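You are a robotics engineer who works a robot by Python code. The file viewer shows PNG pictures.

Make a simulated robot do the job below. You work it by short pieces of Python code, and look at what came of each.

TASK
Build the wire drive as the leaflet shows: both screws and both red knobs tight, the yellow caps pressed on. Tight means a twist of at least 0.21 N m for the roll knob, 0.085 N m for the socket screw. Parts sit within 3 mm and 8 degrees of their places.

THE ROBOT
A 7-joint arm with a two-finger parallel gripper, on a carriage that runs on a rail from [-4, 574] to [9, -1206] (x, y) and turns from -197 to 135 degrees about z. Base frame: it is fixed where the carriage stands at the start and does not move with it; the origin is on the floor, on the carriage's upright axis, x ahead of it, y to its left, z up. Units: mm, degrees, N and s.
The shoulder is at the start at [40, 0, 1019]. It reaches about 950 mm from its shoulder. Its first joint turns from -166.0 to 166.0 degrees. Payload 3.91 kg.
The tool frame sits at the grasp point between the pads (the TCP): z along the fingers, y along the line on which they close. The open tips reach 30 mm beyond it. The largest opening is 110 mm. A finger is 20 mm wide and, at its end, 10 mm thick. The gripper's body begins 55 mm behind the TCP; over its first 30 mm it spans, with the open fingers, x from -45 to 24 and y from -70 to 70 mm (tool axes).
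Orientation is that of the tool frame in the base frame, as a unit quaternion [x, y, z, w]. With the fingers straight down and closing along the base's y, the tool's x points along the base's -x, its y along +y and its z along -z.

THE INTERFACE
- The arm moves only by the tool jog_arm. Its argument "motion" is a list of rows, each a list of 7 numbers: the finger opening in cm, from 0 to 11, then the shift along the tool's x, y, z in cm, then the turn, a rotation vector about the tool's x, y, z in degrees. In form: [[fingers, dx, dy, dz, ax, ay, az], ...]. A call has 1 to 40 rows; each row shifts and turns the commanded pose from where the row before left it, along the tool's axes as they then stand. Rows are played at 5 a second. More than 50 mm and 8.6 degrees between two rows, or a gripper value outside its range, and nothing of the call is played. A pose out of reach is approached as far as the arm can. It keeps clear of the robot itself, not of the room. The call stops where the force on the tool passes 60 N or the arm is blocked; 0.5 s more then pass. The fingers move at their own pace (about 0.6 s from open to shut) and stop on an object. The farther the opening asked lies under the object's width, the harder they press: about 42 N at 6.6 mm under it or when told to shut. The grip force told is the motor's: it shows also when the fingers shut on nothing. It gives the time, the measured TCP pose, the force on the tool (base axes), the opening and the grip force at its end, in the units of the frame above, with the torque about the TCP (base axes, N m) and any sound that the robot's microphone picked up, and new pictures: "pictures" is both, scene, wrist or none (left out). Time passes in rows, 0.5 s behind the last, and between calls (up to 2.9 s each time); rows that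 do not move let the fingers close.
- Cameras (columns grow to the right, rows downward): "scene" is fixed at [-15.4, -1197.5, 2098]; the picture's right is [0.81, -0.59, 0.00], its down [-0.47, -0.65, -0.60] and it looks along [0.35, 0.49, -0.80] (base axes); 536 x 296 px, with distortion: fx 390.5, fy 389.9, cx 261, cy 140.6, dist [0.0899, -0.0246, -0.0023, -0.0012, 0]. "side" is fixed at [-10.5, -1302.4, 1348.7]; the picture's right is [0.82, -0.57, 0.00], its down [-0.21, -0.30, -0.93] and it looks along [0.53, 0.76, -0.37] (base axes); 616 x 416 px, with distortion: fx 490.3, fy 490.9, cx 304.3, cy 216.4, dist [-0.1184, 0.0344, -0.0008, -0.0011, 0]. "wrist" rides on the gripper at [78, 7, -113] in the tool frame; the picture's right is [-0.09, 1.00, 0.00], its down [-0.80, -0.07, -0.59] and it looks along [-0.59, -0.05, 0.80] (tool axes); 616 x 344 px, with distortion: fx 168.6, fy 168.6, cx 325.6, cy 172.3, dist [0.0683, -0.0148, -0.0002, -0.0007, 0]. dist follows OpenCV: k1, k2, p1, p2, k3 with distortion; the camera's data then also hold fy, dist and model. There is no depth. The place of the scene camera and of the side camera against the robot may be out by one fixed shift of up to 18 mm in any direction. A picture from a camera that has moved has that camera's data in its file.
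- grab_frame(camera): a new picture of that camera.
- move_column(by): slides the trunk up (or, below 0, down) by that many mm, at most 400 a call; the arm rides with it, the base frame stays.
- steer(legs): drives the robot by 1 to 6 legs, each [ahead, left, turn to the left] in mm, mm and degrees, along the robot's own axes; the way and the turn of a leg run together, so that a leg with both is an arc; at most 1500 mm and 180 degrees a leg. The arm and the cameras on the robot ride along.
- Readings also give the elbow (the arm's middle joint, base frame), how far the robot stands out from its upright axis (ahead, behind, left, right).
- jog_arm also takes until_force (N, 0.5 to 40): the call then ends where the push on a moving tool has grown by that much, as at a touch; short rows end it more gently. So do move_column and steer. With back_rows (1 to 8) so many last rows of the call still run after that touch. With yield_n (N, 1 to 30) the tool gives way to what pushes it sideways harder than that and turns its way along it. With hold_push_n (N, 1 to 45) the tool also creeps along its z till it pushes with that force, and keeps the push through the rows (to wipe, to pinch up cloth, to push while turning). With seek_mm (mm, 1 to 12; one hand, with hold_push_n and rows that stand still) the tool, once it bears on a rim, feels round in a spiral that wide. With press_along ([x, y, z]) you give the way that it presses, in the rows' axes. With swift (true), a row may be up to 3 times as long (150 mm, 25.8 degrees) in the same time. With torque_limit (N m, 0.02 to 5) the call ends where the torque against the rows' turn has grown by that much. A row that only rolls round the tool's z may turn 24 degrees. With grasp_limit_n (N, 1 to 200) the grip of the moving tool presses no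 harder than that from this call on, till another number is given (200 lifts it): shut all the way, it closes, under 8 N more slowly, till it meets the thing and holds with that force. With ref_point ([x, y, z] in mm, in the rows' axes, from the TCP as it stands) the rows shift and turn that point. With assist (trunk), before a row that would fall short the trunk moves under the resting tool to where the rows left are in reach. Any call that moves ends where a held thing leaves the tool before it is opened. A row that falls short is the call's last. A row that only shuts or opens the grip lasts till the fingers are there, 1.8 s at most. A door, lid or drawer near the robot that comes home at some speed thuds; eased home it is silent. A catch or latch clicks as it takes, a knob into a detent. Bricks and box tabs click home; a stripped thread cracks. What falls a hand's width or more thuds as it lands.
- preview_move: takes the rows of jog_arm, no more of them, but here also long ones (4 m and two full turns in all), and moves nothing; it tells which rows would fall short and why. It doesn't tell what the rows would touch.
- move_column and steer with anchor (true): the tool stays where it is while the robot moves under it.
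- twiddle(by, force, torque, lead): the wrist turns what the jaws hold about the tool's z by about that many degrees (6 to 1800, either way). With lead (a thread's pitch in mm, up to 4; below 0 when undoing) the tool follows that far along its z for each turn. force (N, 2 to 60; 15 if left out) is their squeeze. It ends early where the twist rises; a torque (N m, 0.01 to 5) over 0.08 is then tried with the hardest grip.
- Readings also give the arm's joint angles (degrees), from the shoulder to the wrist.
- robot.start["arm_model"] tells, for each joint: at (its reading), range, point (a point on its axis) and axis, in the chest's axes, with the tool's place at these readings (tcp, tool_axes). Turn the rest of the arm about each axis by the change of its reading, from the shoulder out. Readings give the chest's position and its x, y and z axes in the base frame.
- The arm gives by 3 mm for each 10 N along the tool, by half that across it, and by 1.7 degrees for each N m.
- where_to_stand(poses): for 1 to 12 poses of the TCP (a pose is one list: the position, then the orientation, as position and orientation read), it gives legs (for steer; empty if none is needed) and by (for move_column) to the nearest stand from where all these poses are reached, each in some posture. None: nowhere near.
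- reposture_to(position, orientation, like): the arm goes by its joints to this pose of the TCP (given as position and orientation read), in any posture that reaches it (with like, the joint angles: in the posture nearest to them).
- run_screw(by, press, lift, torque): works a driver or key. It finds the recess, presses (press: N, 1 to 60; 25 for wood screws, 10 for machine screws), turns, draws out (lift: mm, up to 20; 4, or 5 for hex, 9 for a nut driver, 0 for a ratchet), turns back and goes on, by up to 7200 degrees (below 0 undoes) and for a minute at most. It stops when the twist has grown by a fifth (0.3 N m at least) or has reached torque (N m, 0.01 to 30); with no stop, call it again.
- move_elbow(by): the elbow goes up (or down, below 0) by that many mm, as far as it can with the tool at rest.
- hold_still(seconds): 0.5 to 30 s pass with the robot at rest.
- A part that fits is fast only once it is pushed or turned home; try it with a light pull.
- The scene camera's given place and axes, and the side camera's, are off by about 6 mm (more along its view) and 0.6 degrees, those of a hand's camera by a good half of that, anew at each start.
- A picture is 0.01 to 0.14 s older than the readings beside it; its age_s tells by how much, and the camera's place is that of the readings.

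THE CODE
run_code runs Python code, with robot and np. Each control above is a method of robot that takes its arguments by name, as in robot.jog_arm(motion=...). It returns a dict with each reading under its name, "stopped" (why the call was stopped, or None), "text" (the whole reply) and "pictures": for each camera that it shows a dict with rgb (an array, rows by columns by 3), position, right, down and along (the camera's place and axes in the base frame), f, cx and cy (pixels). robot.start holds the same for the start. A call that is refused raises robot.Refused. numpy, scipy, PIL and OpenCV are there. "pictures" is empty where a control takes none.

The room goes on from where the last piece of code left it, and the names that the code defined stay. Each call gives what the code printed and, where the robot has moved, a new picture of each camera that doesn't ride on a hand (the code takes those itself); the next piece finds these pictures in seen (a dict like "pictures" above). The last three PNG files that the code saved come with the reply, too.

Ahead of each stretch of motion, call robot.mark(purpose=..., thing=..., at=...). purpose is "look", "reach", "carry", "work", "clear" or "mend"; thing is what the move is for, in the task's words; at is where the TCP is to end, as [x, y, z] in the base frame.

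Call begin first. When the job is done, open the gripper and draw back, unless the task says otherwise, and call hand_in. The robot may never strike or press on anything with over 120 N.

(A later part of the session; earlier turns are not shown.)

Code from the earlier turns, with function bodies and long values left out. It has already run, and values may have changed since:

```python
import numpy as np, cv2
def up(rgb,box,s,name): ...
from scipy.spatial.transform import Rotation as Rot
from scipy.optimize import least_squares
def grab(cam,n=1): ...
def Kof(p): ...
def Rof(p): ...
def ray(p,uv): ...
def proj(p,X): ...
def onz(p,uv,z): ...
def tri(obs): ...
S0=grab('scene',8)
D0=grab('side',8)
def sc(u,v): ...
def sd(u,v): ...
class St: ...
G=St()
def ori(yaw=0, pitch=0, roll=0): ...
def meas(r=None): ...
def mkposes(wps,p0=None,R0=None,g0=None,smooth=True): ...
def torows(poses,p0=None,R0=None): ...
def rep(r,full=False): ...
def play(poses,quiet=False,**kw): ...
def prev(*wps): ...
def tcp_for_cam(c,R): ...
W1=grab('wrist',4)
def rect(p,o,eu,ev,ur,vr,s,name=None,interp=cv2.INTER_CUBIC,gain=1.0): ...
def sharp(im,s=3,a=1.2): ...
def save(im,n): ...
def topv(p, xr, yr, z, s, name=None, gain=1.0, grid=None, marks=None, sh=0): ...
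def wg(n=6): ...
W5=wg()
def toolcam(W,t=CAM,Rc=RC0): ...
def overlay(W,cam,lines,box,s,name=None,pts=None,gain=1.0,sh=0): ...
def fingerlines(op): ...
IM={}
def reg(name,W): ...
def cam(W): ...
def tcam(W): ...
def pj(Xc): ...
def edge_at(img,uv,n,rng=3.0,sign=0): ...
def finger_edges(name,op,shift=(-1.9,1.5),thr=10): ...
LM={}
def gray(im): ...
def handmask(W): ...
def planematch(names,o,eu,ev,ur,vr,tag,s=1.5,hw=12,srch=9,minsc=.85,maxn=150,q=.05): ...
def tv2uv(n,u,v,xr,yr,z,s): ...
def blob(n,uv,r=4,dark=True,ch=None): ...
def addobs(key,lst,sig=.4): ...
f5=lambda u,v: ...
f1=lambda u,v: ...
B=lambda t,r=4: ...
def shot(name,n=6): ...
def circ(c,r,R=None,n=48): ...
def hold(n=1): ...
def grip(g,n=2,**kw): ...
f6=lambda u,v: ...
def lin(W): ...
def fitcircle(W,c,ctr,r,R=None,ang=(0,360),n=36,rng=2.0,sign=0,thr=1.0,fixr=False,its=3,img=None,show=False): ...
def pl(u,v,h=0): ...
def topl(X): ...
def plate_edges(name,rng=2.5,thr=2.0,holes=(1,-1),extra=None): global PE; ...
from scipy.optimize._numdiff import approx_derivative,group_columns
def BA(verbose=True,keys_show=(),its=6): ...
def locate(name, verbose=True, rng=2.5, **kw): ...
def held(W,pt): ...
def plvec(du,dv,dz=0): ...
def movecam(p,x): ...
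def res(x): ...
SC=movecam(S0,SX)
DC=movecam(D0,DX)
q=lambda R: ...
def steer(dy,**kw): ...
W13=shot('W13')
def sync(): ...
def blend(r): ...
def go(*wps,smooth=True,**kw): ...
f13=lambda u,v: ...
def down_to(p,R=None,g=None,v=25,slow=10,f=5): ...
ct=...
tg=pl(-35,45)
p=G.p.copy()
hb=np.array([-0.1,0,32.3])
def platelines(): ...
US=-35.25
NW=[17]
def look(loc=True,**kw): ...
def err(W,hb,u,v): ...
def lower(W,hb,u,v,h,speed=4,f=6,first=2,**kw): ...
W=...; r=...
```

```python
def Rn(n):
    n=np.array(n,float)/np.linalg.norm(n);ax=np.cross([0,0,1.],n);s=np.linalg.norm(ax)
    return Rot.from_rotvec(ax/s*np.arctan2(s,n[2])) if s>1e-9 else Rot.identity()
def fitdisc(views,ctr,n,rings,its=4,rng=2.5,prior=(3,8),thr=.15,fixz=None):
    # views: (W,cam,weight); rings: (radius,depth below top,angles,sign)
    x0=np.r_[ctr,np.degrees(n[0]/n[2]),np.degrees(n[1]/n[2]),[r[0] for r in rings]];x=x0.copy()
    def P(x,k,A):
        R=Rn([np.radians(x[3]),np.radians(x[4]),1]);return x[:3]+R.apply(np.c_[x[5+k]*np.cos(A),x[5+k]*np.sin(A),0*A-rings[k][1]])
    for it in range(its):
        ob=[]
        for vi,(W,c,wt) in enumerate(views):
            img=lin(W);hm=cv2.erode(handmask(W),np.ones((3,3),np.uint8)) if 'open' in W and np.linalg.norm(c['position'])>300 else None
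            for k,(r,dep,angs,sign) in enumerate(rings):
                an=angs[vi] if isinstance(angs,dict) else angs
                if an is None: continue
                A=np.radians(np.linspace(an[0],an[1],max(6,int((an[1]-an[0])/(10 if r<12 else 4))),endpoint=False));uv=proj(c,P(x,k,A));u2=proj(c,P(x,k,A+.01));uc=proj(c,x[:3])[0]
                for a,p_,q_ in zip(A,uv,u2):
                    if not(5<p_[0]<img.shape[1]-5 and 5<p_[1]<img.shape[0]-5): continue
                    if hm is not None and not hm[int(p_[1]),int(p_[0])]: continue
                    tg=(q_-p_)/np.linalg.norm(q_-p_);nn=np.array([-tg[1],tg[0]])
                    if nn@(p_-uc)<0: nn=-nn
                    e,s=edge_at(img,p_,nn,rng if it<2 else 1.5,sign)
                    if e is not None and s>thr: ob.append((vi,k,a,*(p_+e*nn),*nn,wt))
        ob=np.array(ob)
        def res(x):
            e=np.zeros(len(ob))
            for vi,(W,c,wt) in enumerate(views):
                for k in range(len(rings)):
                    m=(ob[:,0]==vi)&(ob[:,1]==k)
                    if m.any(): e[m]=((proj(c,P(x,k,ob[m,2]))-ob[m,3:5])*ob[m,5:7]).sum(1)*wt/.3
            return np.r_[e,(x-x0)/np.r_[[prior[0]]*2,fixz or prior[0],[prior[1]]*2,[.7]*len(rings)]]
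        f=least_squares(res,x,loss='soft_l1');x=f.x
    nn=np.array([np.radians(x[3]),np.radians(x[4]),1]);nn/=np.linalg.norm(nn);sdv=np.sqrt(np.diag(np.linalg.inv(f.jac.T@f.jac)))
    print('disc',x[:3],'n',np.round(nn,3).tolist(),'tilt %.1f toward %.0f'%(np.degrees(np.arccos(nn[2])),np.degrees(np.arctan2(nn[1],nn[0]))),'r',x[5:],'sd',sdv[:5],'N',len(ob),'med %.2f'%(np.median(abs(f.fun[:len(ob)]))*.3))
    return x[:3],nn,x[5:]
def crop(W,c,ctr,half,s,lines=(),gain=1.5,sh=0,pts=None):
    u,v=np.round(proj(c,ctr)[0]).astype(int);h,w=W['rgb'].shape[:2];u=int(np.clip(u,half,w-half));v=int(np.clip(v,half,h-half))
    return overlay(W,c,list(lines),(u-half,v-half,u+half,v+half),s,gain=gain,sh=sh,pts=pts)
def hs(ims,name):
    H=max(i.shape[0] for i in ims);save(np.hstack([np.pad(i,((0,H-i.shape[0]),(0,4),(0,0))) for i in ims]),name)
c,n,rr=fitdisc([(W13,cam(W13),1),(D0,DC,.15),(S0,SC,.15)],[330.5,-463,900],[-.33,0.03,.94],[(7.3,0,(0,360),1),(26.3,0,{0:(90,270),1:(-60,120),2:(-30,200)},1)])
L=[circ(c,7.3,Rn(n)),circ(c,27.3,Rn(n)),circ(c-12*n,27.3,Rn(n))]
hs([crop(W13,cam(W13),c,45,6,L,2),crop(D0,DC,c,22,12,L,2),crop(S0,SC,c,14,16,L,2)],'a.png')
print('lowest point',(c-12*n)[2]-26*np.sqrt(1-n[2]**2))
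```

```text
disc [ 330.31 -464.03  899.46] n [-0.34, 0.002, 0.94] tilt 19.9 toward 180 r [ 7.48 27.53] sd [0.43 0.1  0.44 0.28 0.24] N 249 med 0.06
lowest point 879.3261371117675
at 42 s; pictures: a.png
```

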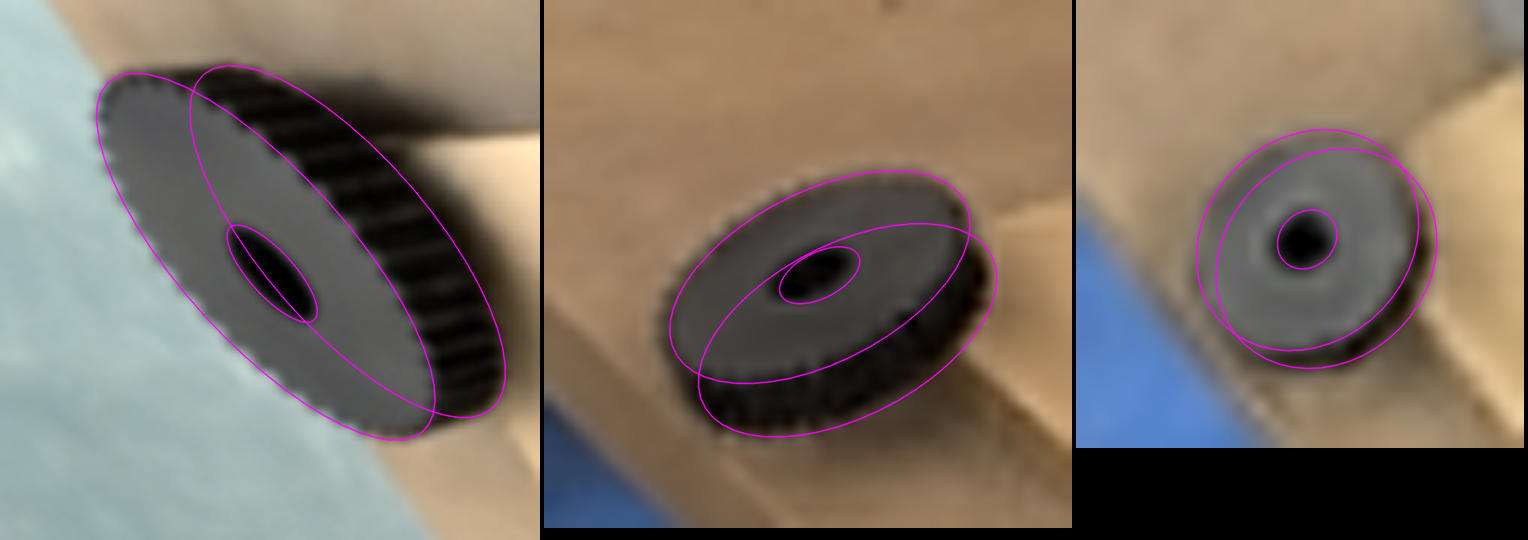

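```python
def ori_n(n,yaw):
    return Rn(n)*ori(yaw)
cg,ng=c,n;Rg=ori_n(ng,0);pg=cg+ng*20.3
robot.mark(purpose='clear',thing='black gear',at=[428,-75,1015])
r=grip(5.9,1);p=G.p.copy()
wps=[dict(p=[p[0],p[1],1003],v=22),dict(p=[420,-130,1030],R=ori(-78)),dict(p=pg+ng*75+[10,25,10],R=ori_n(ng,-5),g=6.8),dict(p=pg+ng*45,R=Rg,v=25)]
prev(*wps,dict(p=pg))
```

```text
t 42.9 pos [428.9 -73.8 960.8] cmd-err [1.51 1.39 0.24] rot-err [-0.08  0.08 -0.11] F [0.6, 0.1, -0.1] T [0.02, 0.01, 0.0] open 58.8 grip 0.1 stopped None
   J [-35.7, 15.2, -12.4, 116.7, 4.1, 48.8, 112.0] trunk [-464.0, 126.0]
   > mean force: [0.11, 0.18, 0.73]
   > joints allow a turn about the tool's z of: [110.0, -340.0]
19 every row is in reach
at 43 s; pictures: scene, side
```

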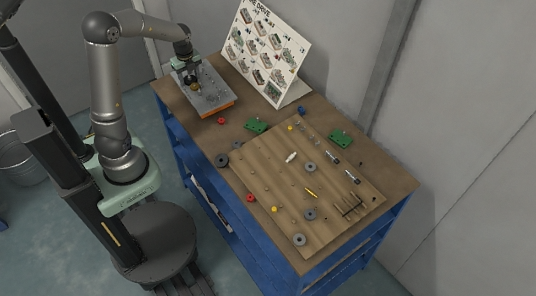

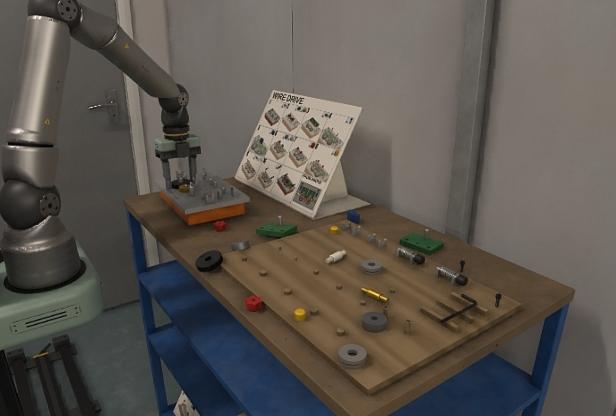

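```python
robot.mark(purpose='reach',thing='black gear',at=[round(v) for v in pg])
wps=[dict(p=[p[0],p[1],1003],v=22),dict(p=[420,-130,1030],R=ori(-78)),dict(p=pg+ng*75+[10,25,10],R=ori_n(ng,-5),g=6.8),dict(p=pg+ng*28,R=Rg,v=22)]
r=go(*wps)
W=look(False)
c,n,rr=fitdisc([(W,cam(W),1),(W13,cam(W13),.4)],cg,ng,[(7.45,0,(0,360),1),(27.5,0,{0:(-70,70),1:(90,270)},1)])
print('in tool',W['Rr'].inv().apply(c-W['P']),W['Rr'].inv().apply(n))
L=[circ(c,7.3,Rn(n)),circ(c,27.3,Rn(n)),circ(c-12*n,27.3,Rn(n))]
overlay(W,cam(W),L,(190,20,470,210),5,'a.png',gain=1.5);
```

```text
t 47.4 pos [ 312.5 -464.8  944.2] cmd-err [-1.37 -0.85 -0.68] rot-err [-0.26 -0.03  0.07] F [0.0, 0.3, -0.5] T [0.02, 0.02, 0.0] open 67.7 grip 0.1 stopped None
   J [-48.1, -21.8, -85.3, 142.4, -23.2, 24.9, -19.3] trunk [-464.0, 126.0]
   > joints allow a turn about the tool's z of: [280.0, -200.0]
disc [ 329.78 -464.69  898.98] n [-0.33, -0.013, 0.944] tilt 19.3 toward -178 r [ 7.57 27.23] sd [0.11 0.08 0.1  0.4  0.43] N 147 med 0.11
in tool [-0.45  0.41 48.74] [-0.01 -0.02 -1.  ]
at 47 s; pictures: scene, side, a.png
```

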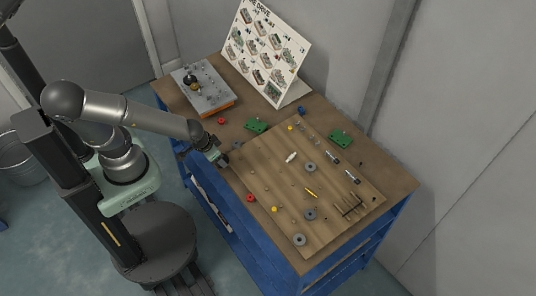

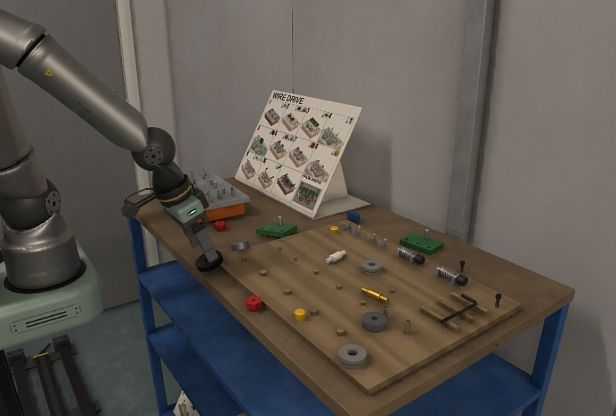

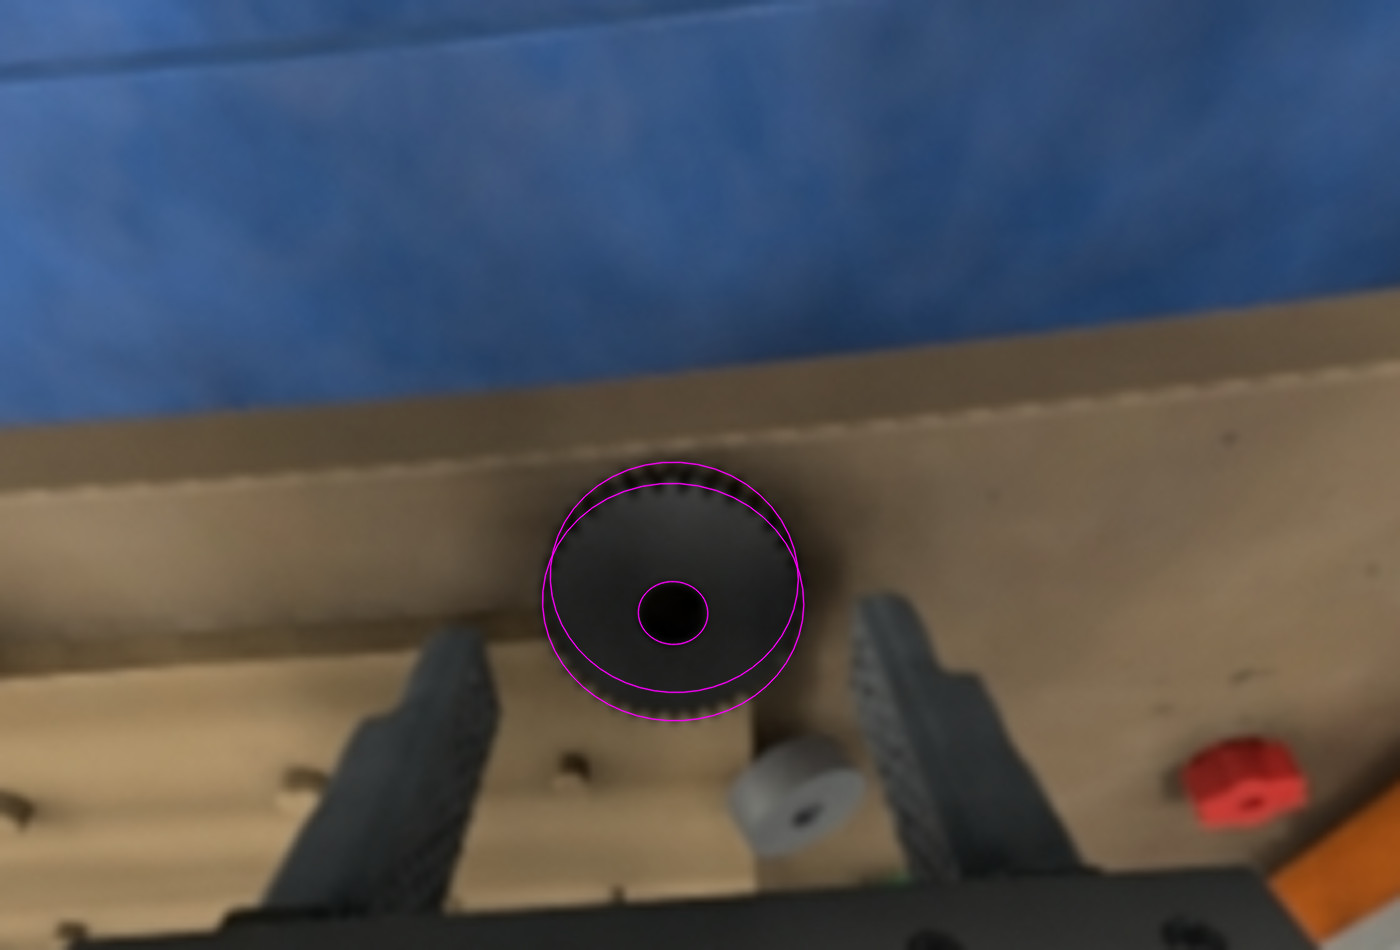

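```python
r=down_to(G.p+G.R.apply([-0.3,0.4,28.3]),v=12,slow=9)
print(r['stopped'])
if not r['stopped']: r=grip(0,3,grasp_limit_n=25)
W=look(False)
def inhand_disc(W,top,rings,prior=(2,6),fixz=.5):
    # fit in a frame with z up (tool frame turned over), report in tool axes
    c=tcam(W);Fm=np.diag([1.,-1,-1]);c2=dict(c);c2.update(position=Fm@c['position'],right=Fm@c['right'],down=Fm@c['down'],along=Fm@c['along'])
    ct,n,rr=fitdisc([(W,c2,1)],Fm@np.array(top,float),[0,0,1],rings,prior=prior,fixz=fixz)
    ct,n=Fm@ct,-(Fm@n);print('  in tool: top',ct,'axis',np.round(n,3).tolist());return ct,n
GR=[(7.45,0,(0,360),1),(27.0,0,(140,220),1),(27.,12,(-45,45),1)]
ct,nt=inhand_disc(W,[0,0,20.3],GR)
inhand_disc(IM['W15'],[0,0,20.3],GR)
hs([crop(W,tcam(W),ct,50,7,[circ(ct,7.45),circ(ct,27.5),circ(ct+[0,0,12],27.5)]),crop(IM['W15'],tcam(W),ct,50,7,[circ(ct,7.45),circ(ct,27.5),circ(ct+[0,0,12],27.5)])],'a.png')
```

```text
t 49.2 pos [ 323.8 -464.7  918. ] cmd-err [ 0.35 -0.86 -0.2 ] rot-err [-0.19 -0.02  0.05] F [0.5, -0.2, 0.0] T [0.02, 0.0, 0.01] open 67.7 grip 0.1 stopped None
   J [-61.9, -20.9, -99.1, 142.8, -25.4, 19.4, -17.2] trunk [-464.0, 126.0]
   > joints allow a turn about the tool's z of: [240.0, -200.0]
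None
t 50.7 pos [ 323.7 -465.1  918.5] cmd-err [ 0.25 -1.26  0.3 ] rot-err [ 0.03 -0.13  0.09] F [-0.1, -0.4, -0.2] T [0.03, 0.01, 0.02] open 51.8 grip 24.2 stopped None
   J [-61.7, -21.3, -99.1, 142.7, -25.4, 19.5, -17.4] trunk [-464.0, 126.0]
   > mean force: [-0.19, -0.29, -0.06]
   > joints allow a turn about the tool's z of: [240.0, -200.0]
disc [  0.2    0.1  -20.28] n [0.0, -0.0, 1.0] tilt 0.0 toward -63 r [ 7.6  26.54 27.6 ] sd [0.31 0.07 0.49 6.   6.  ] N 70 med 0.19
  in tool: top [ 0.2  -0.1  20.28] axis [-0.0, -0.0, 1.0]
disc [ -0.27   0.   -20.28] n [-0.0, 0.0, 1.0] tilt 0.0 toward 175 r [ 7.44 26.58 27.5 ] sd [0.31 0.07 0.49 6.   6.  ] N 74 med 0.11
  in tool: top [-0.27 -0.   20.28] axis [0.0, 0.0, 1.0]
at 51 s; pictures: scene, side, a.png
```

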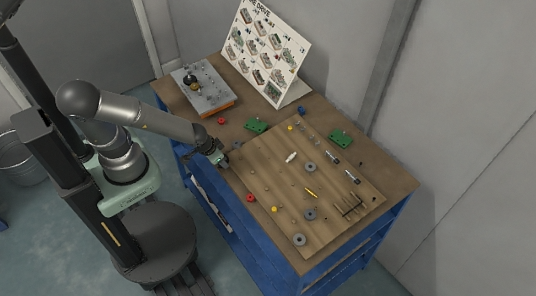

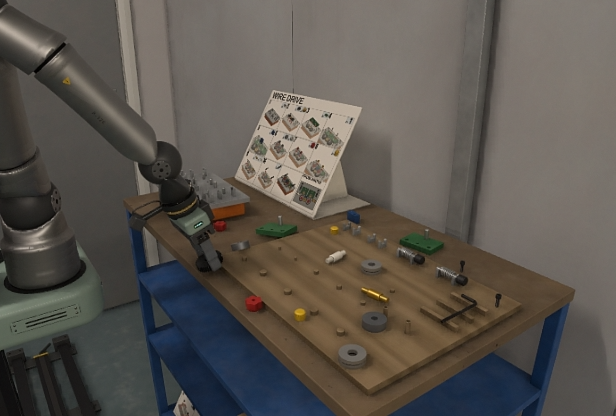

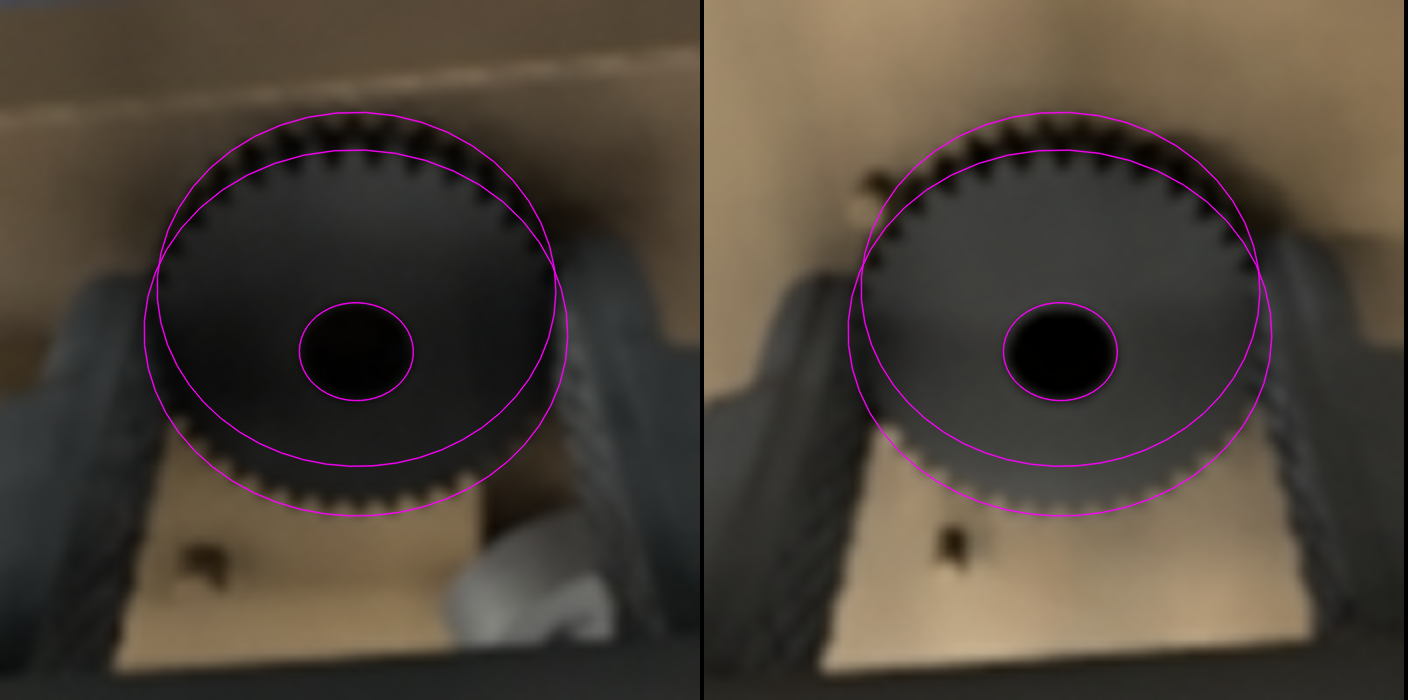

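```python
def Rn(n):
    n=np.array(n,float)/np.linalg.norm(n);ax=np.cross([0,0,1.],n);s=np.linalg.norm(ax)
    return Rot.from_rotvec(ax*(np.arctan2(s,n[2])/s if s>1e-15 else 1))
tg=pl(US,-45)
robot.mark(purpose='carry',thing='black gear',at=[round(tg[0]),round(tg[1]),962])
p=G.p.copy()
r=go(dict(p=p+[-2,0,30],v=18),dict(p=[385,-330,1015],R=ori(-50,5)),dict(p=[415,-200,1022],R=ori(-85)),dict(p=[tg[0],tg[1],1010],R=ori(-90),v=25))
W=look();ct,nt=inhand_disc(W,[0,0,20.3],GR);hb=np.array([0.2,-0.1,32.3]);err(W,hb,US,-45)
overlay(W,cam(W),platelines(),(190,20,470,210),5.5,'a.png',gain=1.2);
```

```text
t 54.7 pos [ 421.7 -165.5 1013.2] cmd-err [-0.79 -0.7   3.2 ] rot-err [ 0.08 -0.24 -0.16] F [0.1, 0.4, -1.9] T [0.0, 0.0, -0.03] open 51.8 grip 24.7 stopped None
   J [-44.5, 6.4, -33.4, 119.7, 4.4, 54.9, 99.7] trunk [-464.0, 126.0]
   > joints allow a turn about the tool's z of: [130.0, -270.0]
W21 {(0, 1): 26, (0, -1): 17, (1, -1): 9, ('h', 1): 1, ('h', -1): 1}
W21 fix [ 0.04  0.44 -0.86 -0.06  0.28 -0.04] med 0.08 true [ 422.27 -164.68 1012.75] true-cmd [-0.06  0.26  2.11] [-0.05  0.08 -0.18]
disc [ -1.21   0.26 -20.12] n [-0.133, 0.032, 0.991] tilt 7.8 toward 167 r [ 6.88 28.05 28.12] sd [0.36 0.11 0.54 1.55 1.09] N 65 med 0.31
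  in tool: top [-1.21 -0.26 20.12] axis [0.133, 0.032, 0.991]
  held pt in plate frame [-35.6  -44.72  51.14] off [-0.35  0.28]
at 55 s; pictures: scene, side, a.png
```

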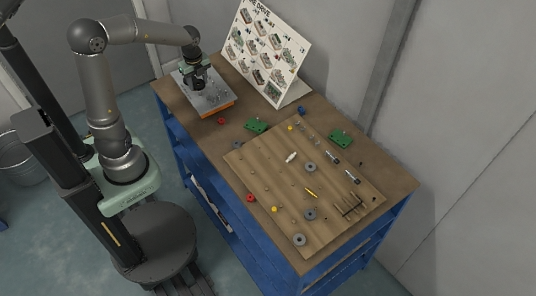

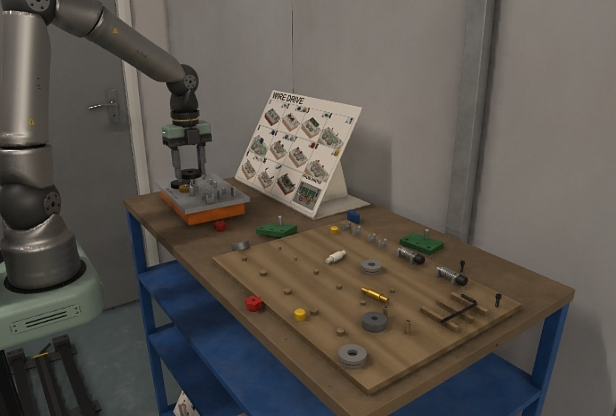

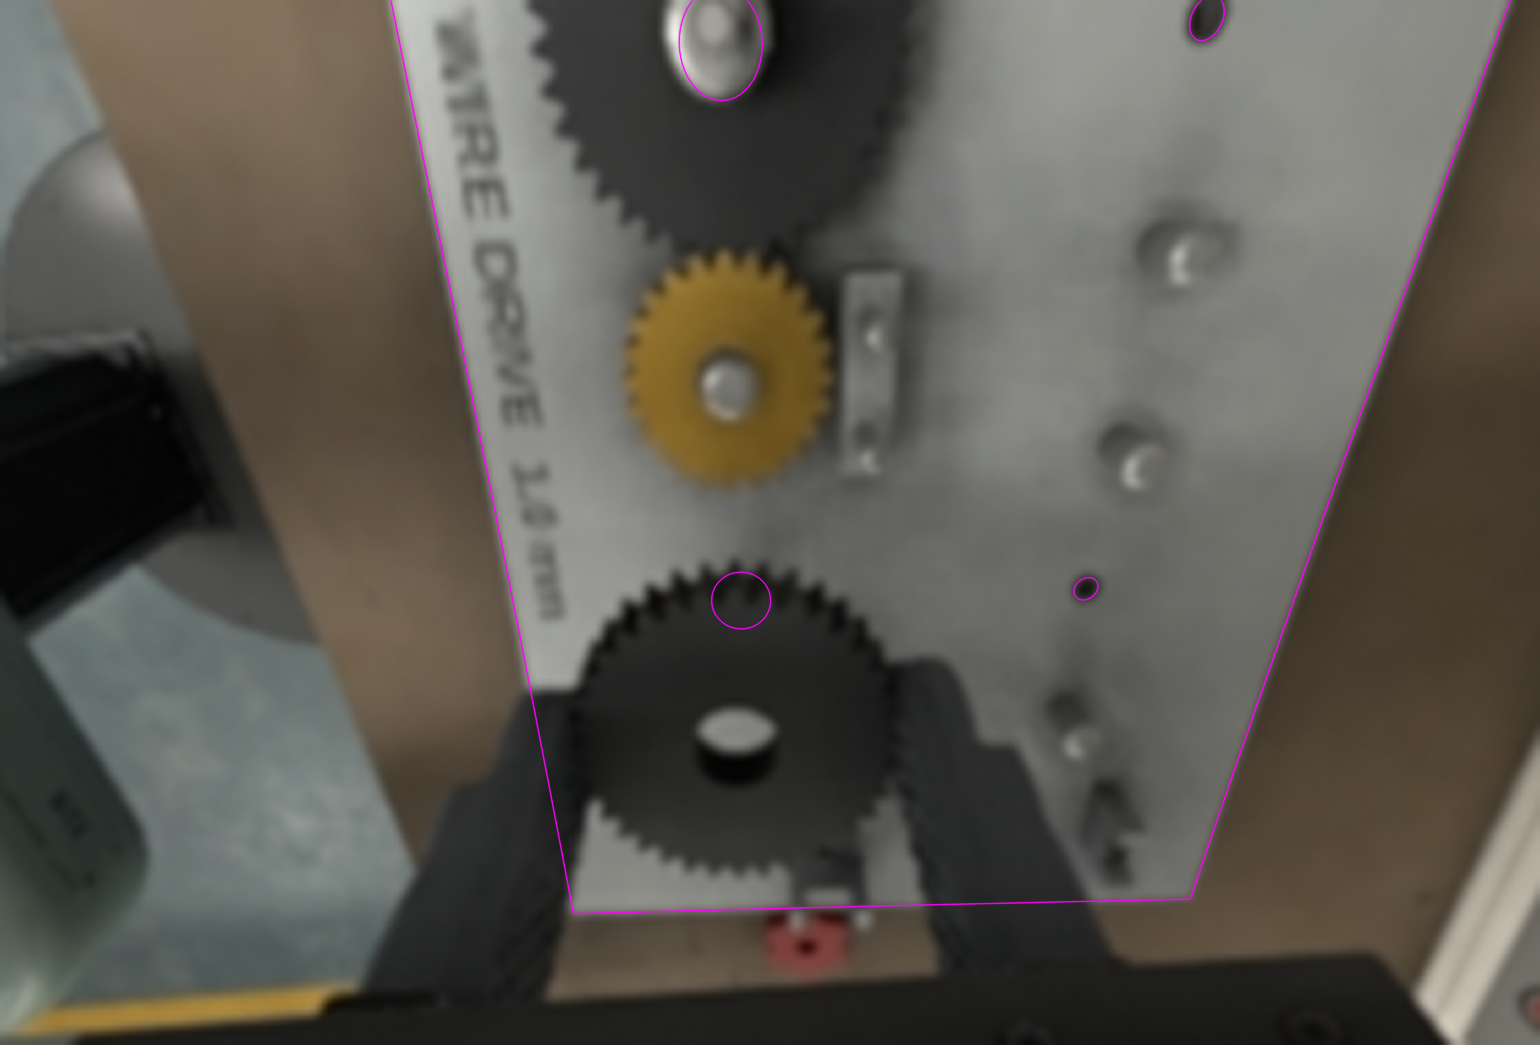

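```python
r=lower(W,hb,US,-45,31,speed=5)
W=look()
if not r['stopped']:
    r=lower(W,hb,US,-45,-1.8,speed=3.5,first=1)
    W=look();err(W,hb,US,-45)
overlay(W,cam(W),platelines(),(190,20,470,210),5.5,'a.png',gain=1.2);
```

```text
held pt in plate frame [-35.6  -44.72  51.14] off [-0.35  0.28]
t 56.0 pos [ 421.2 -164.8  991.2] cmd-err [-1.47  0.45  0.7 ] rot-err [-0.02 -0.11 -0.05] F [-0.7, -1.4, -2.0] T [-0.01, 0.0, -0.01] open 51.8 grip 25.2 stopped None
   J [-47.9, 8.9, -37.6, 121.5, 6.9, 51.5, 97.2] trunk [-464.0, 126.0]
   > joints allow a turn about the tool's z of: [130.0, -270.0]
W22 {(0, 1): 25, (0, -1): 15, ('h', 1): 1, ('h', -1): 1}
W22 fix [ 0.11 -0.13 -0.26 -0.    0.06 -0.07] med 0.08 true [ 421.57 -164.73  990.98] true-cmd [-1.1   0.52  0.48] [-0.02 -0.06 -0.09]
  held pt in plate frame [-36.22 -44.78  29.37] off [-0.97  0.22]
t 57.3 pos [ 423.  -164.3  987.6] cmd-err [-0.63  1.22 28.27] rot-err [-0.02  0.05 -0.05] F [0.4, 0.9, -2.1] T [0.01, 0.02, 0.05] open 51.8 grip 24.6 stopped stopped in row 4: the force on the tool changed by as much as was asked; the commanded pose now lies on the row's line, as far along as the tool got
   J [-47.6, 9.6, -37.3, 121.6, 7.5, 50.9, 96.8] trunk [-464.0, 126.0]
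   > joints allow a turn about the tool's z of: [130.0, -270.0]
   > stopped in row 4: the force on the tool changed by as much as was asked; the commanded pose now lies on the row's line, as far along as the tool got
W23 {(0, 1): 24, (0, -1): 15, ('h', 1): 1, ('h', -1): 1}
W23 fix [-0.21  0.38 -1.01 -0.    0.11 -0.08] med 0.05 true [ 423.36 -163.68  986.66] true-cmd [ 0.36  0.62 -0.94] [ 0.01  0.02 -0.11]
  held pt in plate frame [-34.57 -43.63  25.05] off [0.68 1.37]
at 57 s; pictures: scene, side, a.png
```

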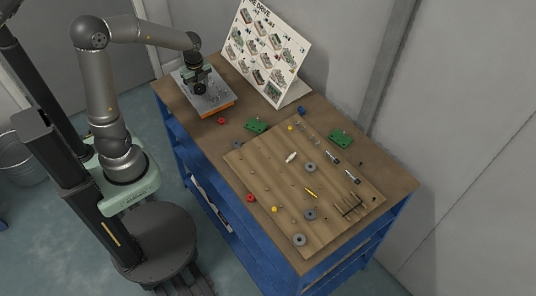

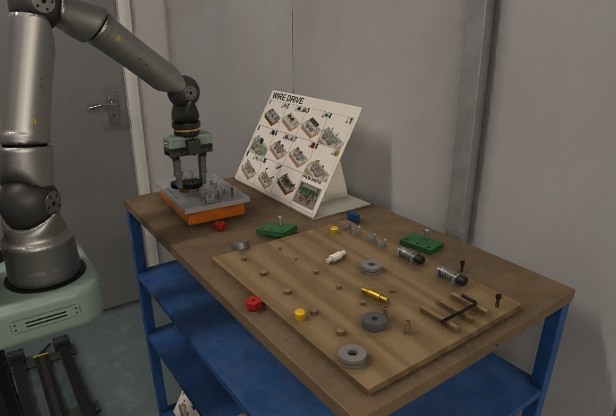

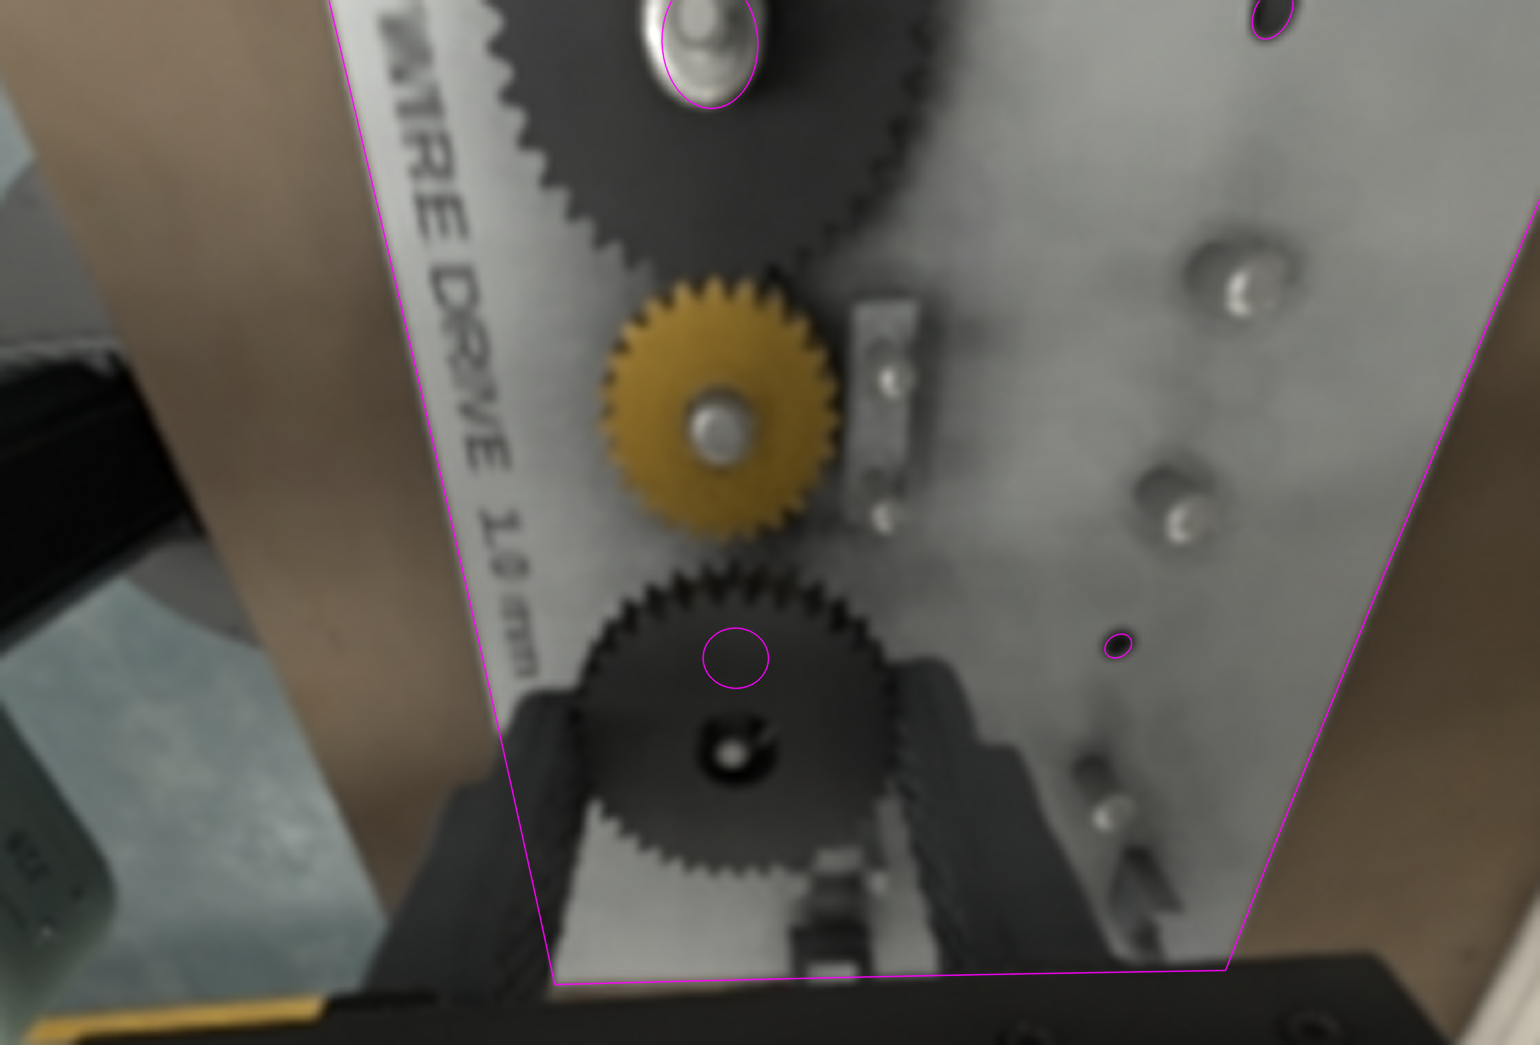

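```python
p=G.p+plvec(-0.5,-1.1)
r=play(mkposes([dict(p=p+[0,0,0.3],n=1),dict(p=p+[0,0,-4],v=2),dict(p=p+[0,0,-26.8],v=4)],smooth=False),until_force=7)
W=look();err(W,hb,US,-45)
overlay(W,cam(W),platelines(),(190,20,470,210),5.5,'a.png',gain=1.2);
```

```text
t 59.6 pos [ 422.8 -165.8  961.3] cmd-err [ 0.36 -0.43  0.5 ] rot-err [ 0.08 -0.08  0.  ] F [-2.2, 1.9, 3.6] T [0.01, -0.02, -0.02] open 51.8 grip 24.7 stopped None
   J [-46.1, 12.3, -36.5, 123.4, 10.1, 46.9, 94.2] trunk [-464.0, 126.0]
   > joints allow a turn about the tool's z of: [130.0, -280.0]
W24 {(0, 1): 22, (0, -1): 14, (1, 1): 2, ('h', 1): 1, ('h', -1): 1}
W24 fix [-0.27  0.78  0.05 -0.12  0.08 -0.1 ] med 0.08 true [ 422.86 -164.61  961.2 ] true-cmd [0.42 0.76 0.4 ] [-0.05 -0.05 -0.09]
  held pt in plate frame [-34.98 -44.62  -0.4 ] off [0.27 0.38]
at 60 s; pictures: scene, side, a.png
```

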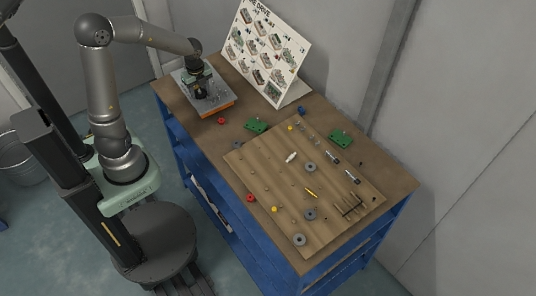

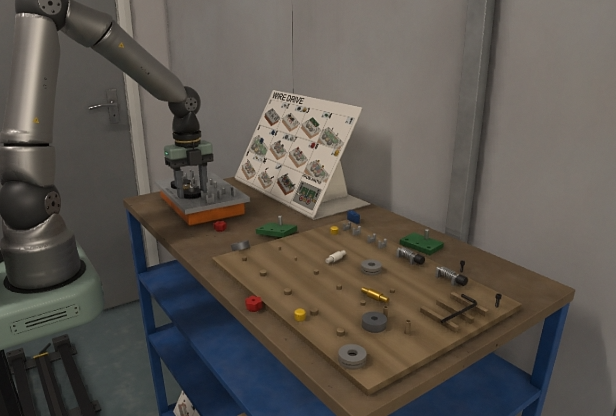

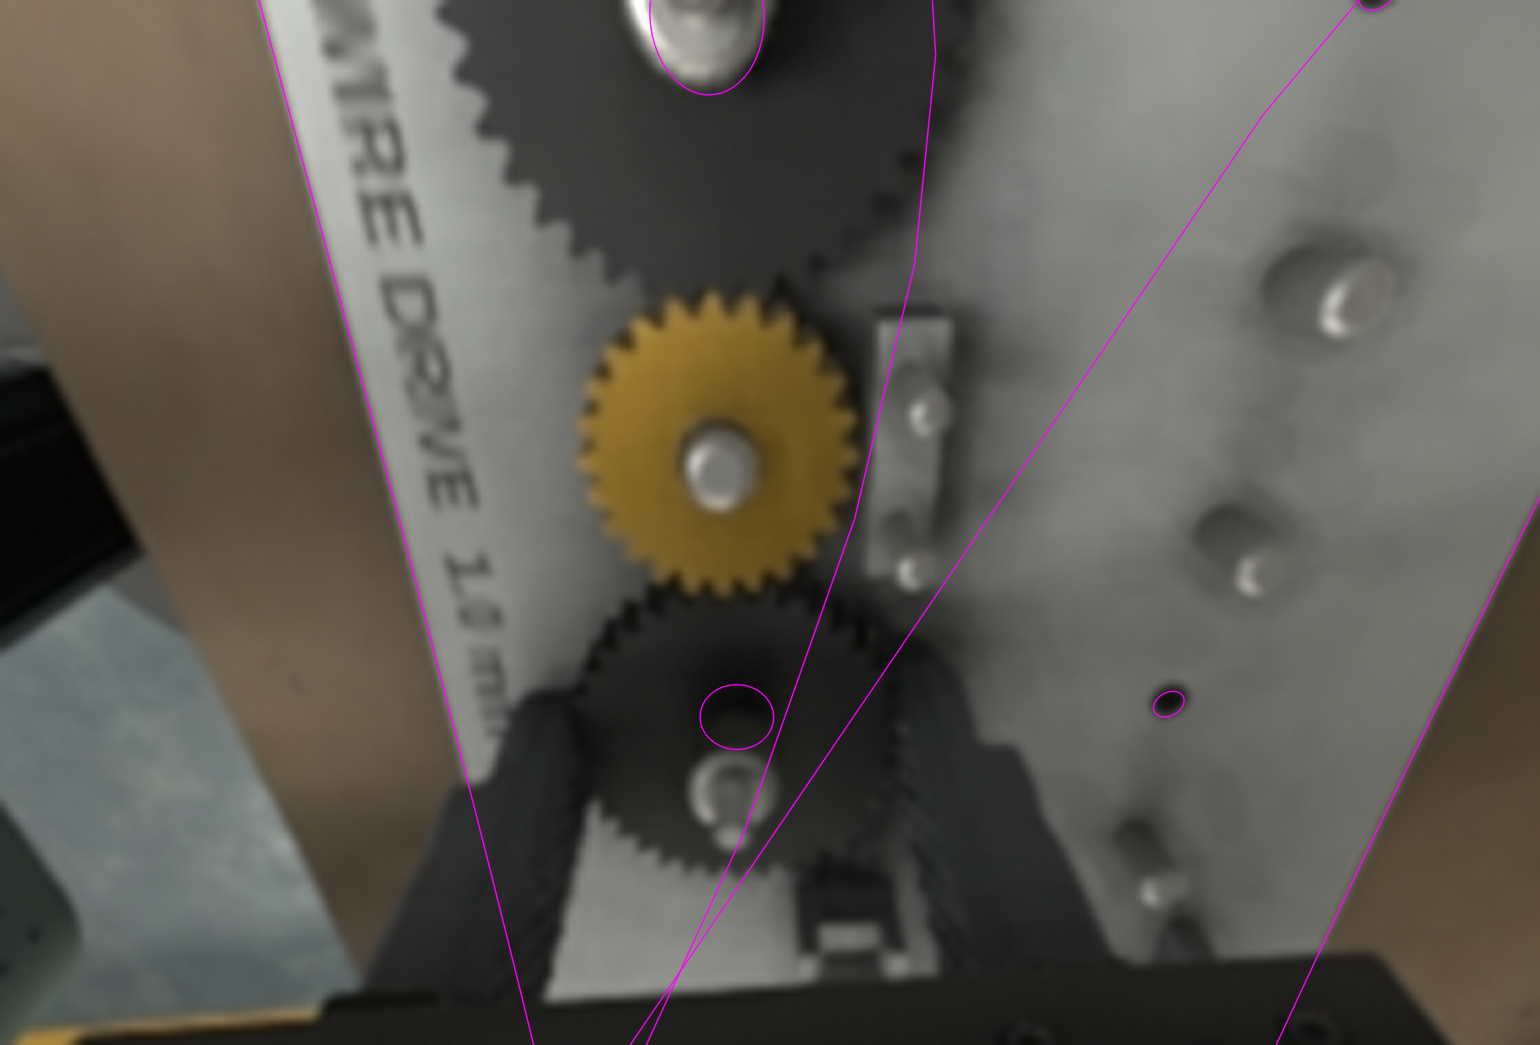

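```python
BA(verbose=False)
a1=((380,620),(-640,-330),903,4.5);g1=lambda u,v:('W1',tv2uv('W1',u,v,*a1));r5=lambda u,v:('W5',((u+.5)/2.5-.5,(v+.5)/2.5-.5));r13=lambda u,v:('W13',((u+.5)/2.5-.5,(v+.5)/2.5-.5))
T=lambda *l:tri([(cam(IM[n]),uv) for n,uv in l])
cs={'A':T(r5(150,92),g1(165,606)),'B':T(r5(44,228),g1(531,441),r13(833,151)),'C':T(r5(219,338),g1(432,224),r13(984,50)),'D':T(r5(335,232),g1(73,402)),'post':T(r5(183,285),g1(336,294))}
for k in('g1a','g1m','g1b'): cs[k]=(LM[k],0)
Pn=np.array([cs[k][0] for k in('A','B','C','D','g1a','g1m','g1b')]);u_,s_,vt=np.linalg.svd(Pn-Pn.mean(0));n=vt[2]*np.sign(vt[2][2])
b=LM['g1b']-LM['g1a'];b-=n*(b@n);b/=np.linalg.norm(b);a=np.cross(n,b);Rm=np.c_[a,np.cross(n,a),n]
print('n',n,np.degrees(np.arccos(n[2])),'a',a)
for k,v in cs.items(): print(k,v[0],v[1],'local',(v[0]-LM['g1m'])@Rm)
def pose6(x): return x[:3],Rot.from_rotvec(np.radians(x[3:6]))
def fitmodel(views,x0,sig0,feats,its=4,rng=2.5,verbose=True):
    # feats(x,vi)-> list of (points, tangents, outward, imagekey, sign, weight) in the model frame ; x[:6] pose
    x0=np.array(x0,float);x=x0.copy()
    def world(x,P): t,R=pose6(x);return t+R.apply(P)
    for it in range(its):
        ob=[]
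        for vi,(W,c,wt,mask) in enumerate(views):
            for k,(P,Tn,O,key,sign,w) in enumerate(feats(x,vi)):
                img=chan(W,key);uv=proj(c,world(x,P));u2=proj(c,world(x,P+.1*Tn));u3=proj(c,world(x,P+.3*O))
                for j in range(len(P)):
                    p_=uv[j]
                    if not(4<p_[0]<img.shape[1]-5 and 4<p_[1]<img.shape[0]-5): continue
                    if mask is not None and not mask[int(p_[1]+.5),int(p_[0]+.5)]: continue
                    tg=(u2[j]-p_)/np.linalg.norm(u2[j]-p_);nn=np.array([-tg[1],tg[0]])
                    if nn@(u3[j]-p_)<0: nn=-nn
                    e,s=edge_at(img,p_,nn,rng if it<its-2 else 1.5,sign)
                    if e is not None and s>.25: ob.append((vi,k,j,*(p_+e*nn),*nn,wt*w))
        ob=np.array(ob)
        def res(x):
            e=np.zeros(len(ob))
            for vi,(W,c,wt,mask) in enumerate(views):
                for k,F in enumerate(feats(x,vi)):
                    m=(ob[:,0]==vi)&(ob[:,1]==k)
                    if m.any(): e[m]=((proj(c,world(x,F[0][ob[m,2].astype(int)]))-ob[m,3:5])*ob[m,5:7]).sum(1)*ob[m,7]/.3
            return np.r_[e,(x-x0)/sig0]
        f=least_squares(res,x,loss='cauchy' if it else 'soft_l1',diff_step=None,x_scale=1.0,jac=lambda x:approx_derivative(res,x,method='2-point',abs_step=1e-4));x=f.x
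    if verbose: print('fit',x,'\n  sd',np.sqrt(np.diag(np.linalg.inv(f.jac.T@f.jac+1e-9*np.eye(len(x))))),'N',len(ob),'med %.2f'%(np.median(abs(f.fun[:len(ob)]))*.3))
    return x
def chan(W,key):
    k='ch_'+key
    if k not in W:
        L=lin(W)
        W[k]={'i':L.mean(-1),'green':(L[...,1]-.5*L[...,0]-.5*L[...,2])*2,'G':L[...,1],'blue':(L[...,2]-L[...,0])*2,'red':L[...,0]-L[...,1],'yel':.5*(L[...,0]+L[...,1])-L[...,2],'B':L[...,2],'rgb':L}[key].astype(np.float32)
    return W[k]
def seg(a,b,out,n,key,sign,w=1,m=.08):
    a=np.array(a,float);b=np.array(b,float);t=np.linspace(m,1-m,n)[:,None];d=(b-a)/np.linalg.norm(b-a)
    return (a+(b-a)*t,np.tile(d,(n,1)),np.tile(np.array(out,float),(n,1)),key,sign,w)
def arc(c,r,n,key,sign,w=1,ang=(0,360)):
    A=np.radians(np.linspace(*ang,n,endpoint=False));D=np.c_[np.cos(A),np.sin(A),0*A]
    return (np.array(c,float)+r*D,np.c_[-np.sin(A),np.cos(A),0*A],D,key,sign,w)
def greenfeats(x,vi):
    a0,a1_,hb_,hs_,rh,rm=x[6:12]
    return [seg([a0,-hb_,0],[a0,hb_,0],[-1,0,0],20,'green',-1),seg([a1_,-hb_,0],[a1_,hb_,0],[1,0,0],20,'green',-1),seg([a0,hb_,0],[a1_,hb_,0],[0,1,0],14,'green',-1),seg([a0,-hb_,0],[a1_,-hb_,0],[0,-1,0],14,'green',-1),
      arc([0,hs_,0],rh,16,'green',1),arc([0,-hs_,0],rh,16,'green',1),arc([0,0,0],rm,12,'green',1)]
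VW=lambda W,w=1:(W,cam(W),w,handmask(W))
xg=fitmodel([VW(W5),VW(W1),VW(W13)],np.r_[LM['g1m'],np.degrees(Rot.from_matrix(Rm).as_rotvec()),-11,44,40,30,4.5,3],np.r_[[3]*3,[5]*3,2,2,2,1,1,1],greenfeats)
def greenlines(x,th=12,pa=35,ph=22):
    t,R=pose6(x);a0,a1_,hb_,hs_,rh,rm=x[6:12];box=np.array([[a0,-hb_,0],[a0,hb_,0],[a1_,hb_,0],[a1_,-hb_,0],[a0,-hb_,0]])
    L=[box,box-[0,0,th],circ([0,hs_,0],rh),circ([0,-hs_,0],rh),circ([0,0,0],rm),circ([pa,0,0],5),circ([pa,0,ph],5)]
    return [t+R.apply(l) for l in L]
hs([crop(W5,cam(W5),xg[:3]+[15,10,0],70,6,greenlines(xg)),crop(W1,cam(W1),xg[:3]+[15,10,0],40,9,greenlines(xg))],'a.png')
print(pose6(xg)[1].as_matrix())
```

```text
HE [ 2.82  1.42  0.62 -0.17 -0.5  -0.18  0.71  0.33] sd [0.17 0.17 0.29 0.05 0.04 0.05 0.19 0.2 ] 
PL [ 460.44 -122.25  929.29   -3.39   84.96  135.02] sd [0.15 0.16 0.33 0.05 0.08 0.1 ] med px 0.023 0.067
n [0.02 0.17 0.98] 10.077895361123431 a [ 0.92  0.39 -0.09]
A [ 489.53 -374.4   892.93] [0.7, 0.7] local [-9.06 40.76 -0.18]
B [ 520.96 -447.22  903.2 ] [0.9, 0.9, 0.2] local [ -9.33 -39.19  -2.19]
C [ 570.54 -426.11  901.48] [0.8, 1.0, 0.2] local [ 44.51 -39.48   0.68]
D [ 538.88 -356.11  886.87] [0.3, 0.3] local [43.85 38.67 -2.09]
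post [ 545.21 -391.67  918.78] [0.1, 0.1] local [33.15 -0.91 23.25]
g1a [ 502.54 -381.8   894.61] 0 local [-0.13 28.65  0.41]
g1m [ 514.02 -407.75  898.57] 0 local [0. 0. 0.]
g1b [ 525.15 -433.6   902.34] 0 local [ -0.13 -28.39  -0.59]
fit [ 514.04 -407.92  898.34   -8.76    0.53   23.47  -10.64   44.31   39.18   28.21    4.49    3.32] 
  sd [0.06 0.12 0.1  0.2  0.27 0.11 0.08 0.09 0.1  0.12 0.05 0.08] N 266 med 0.11
[[ 0.92 -0.4  -0.02]
 [ 0.4   0.91  0.15]
 [-0.04 -0.15  0.99]]
at 60 s; pictures: a.png
```

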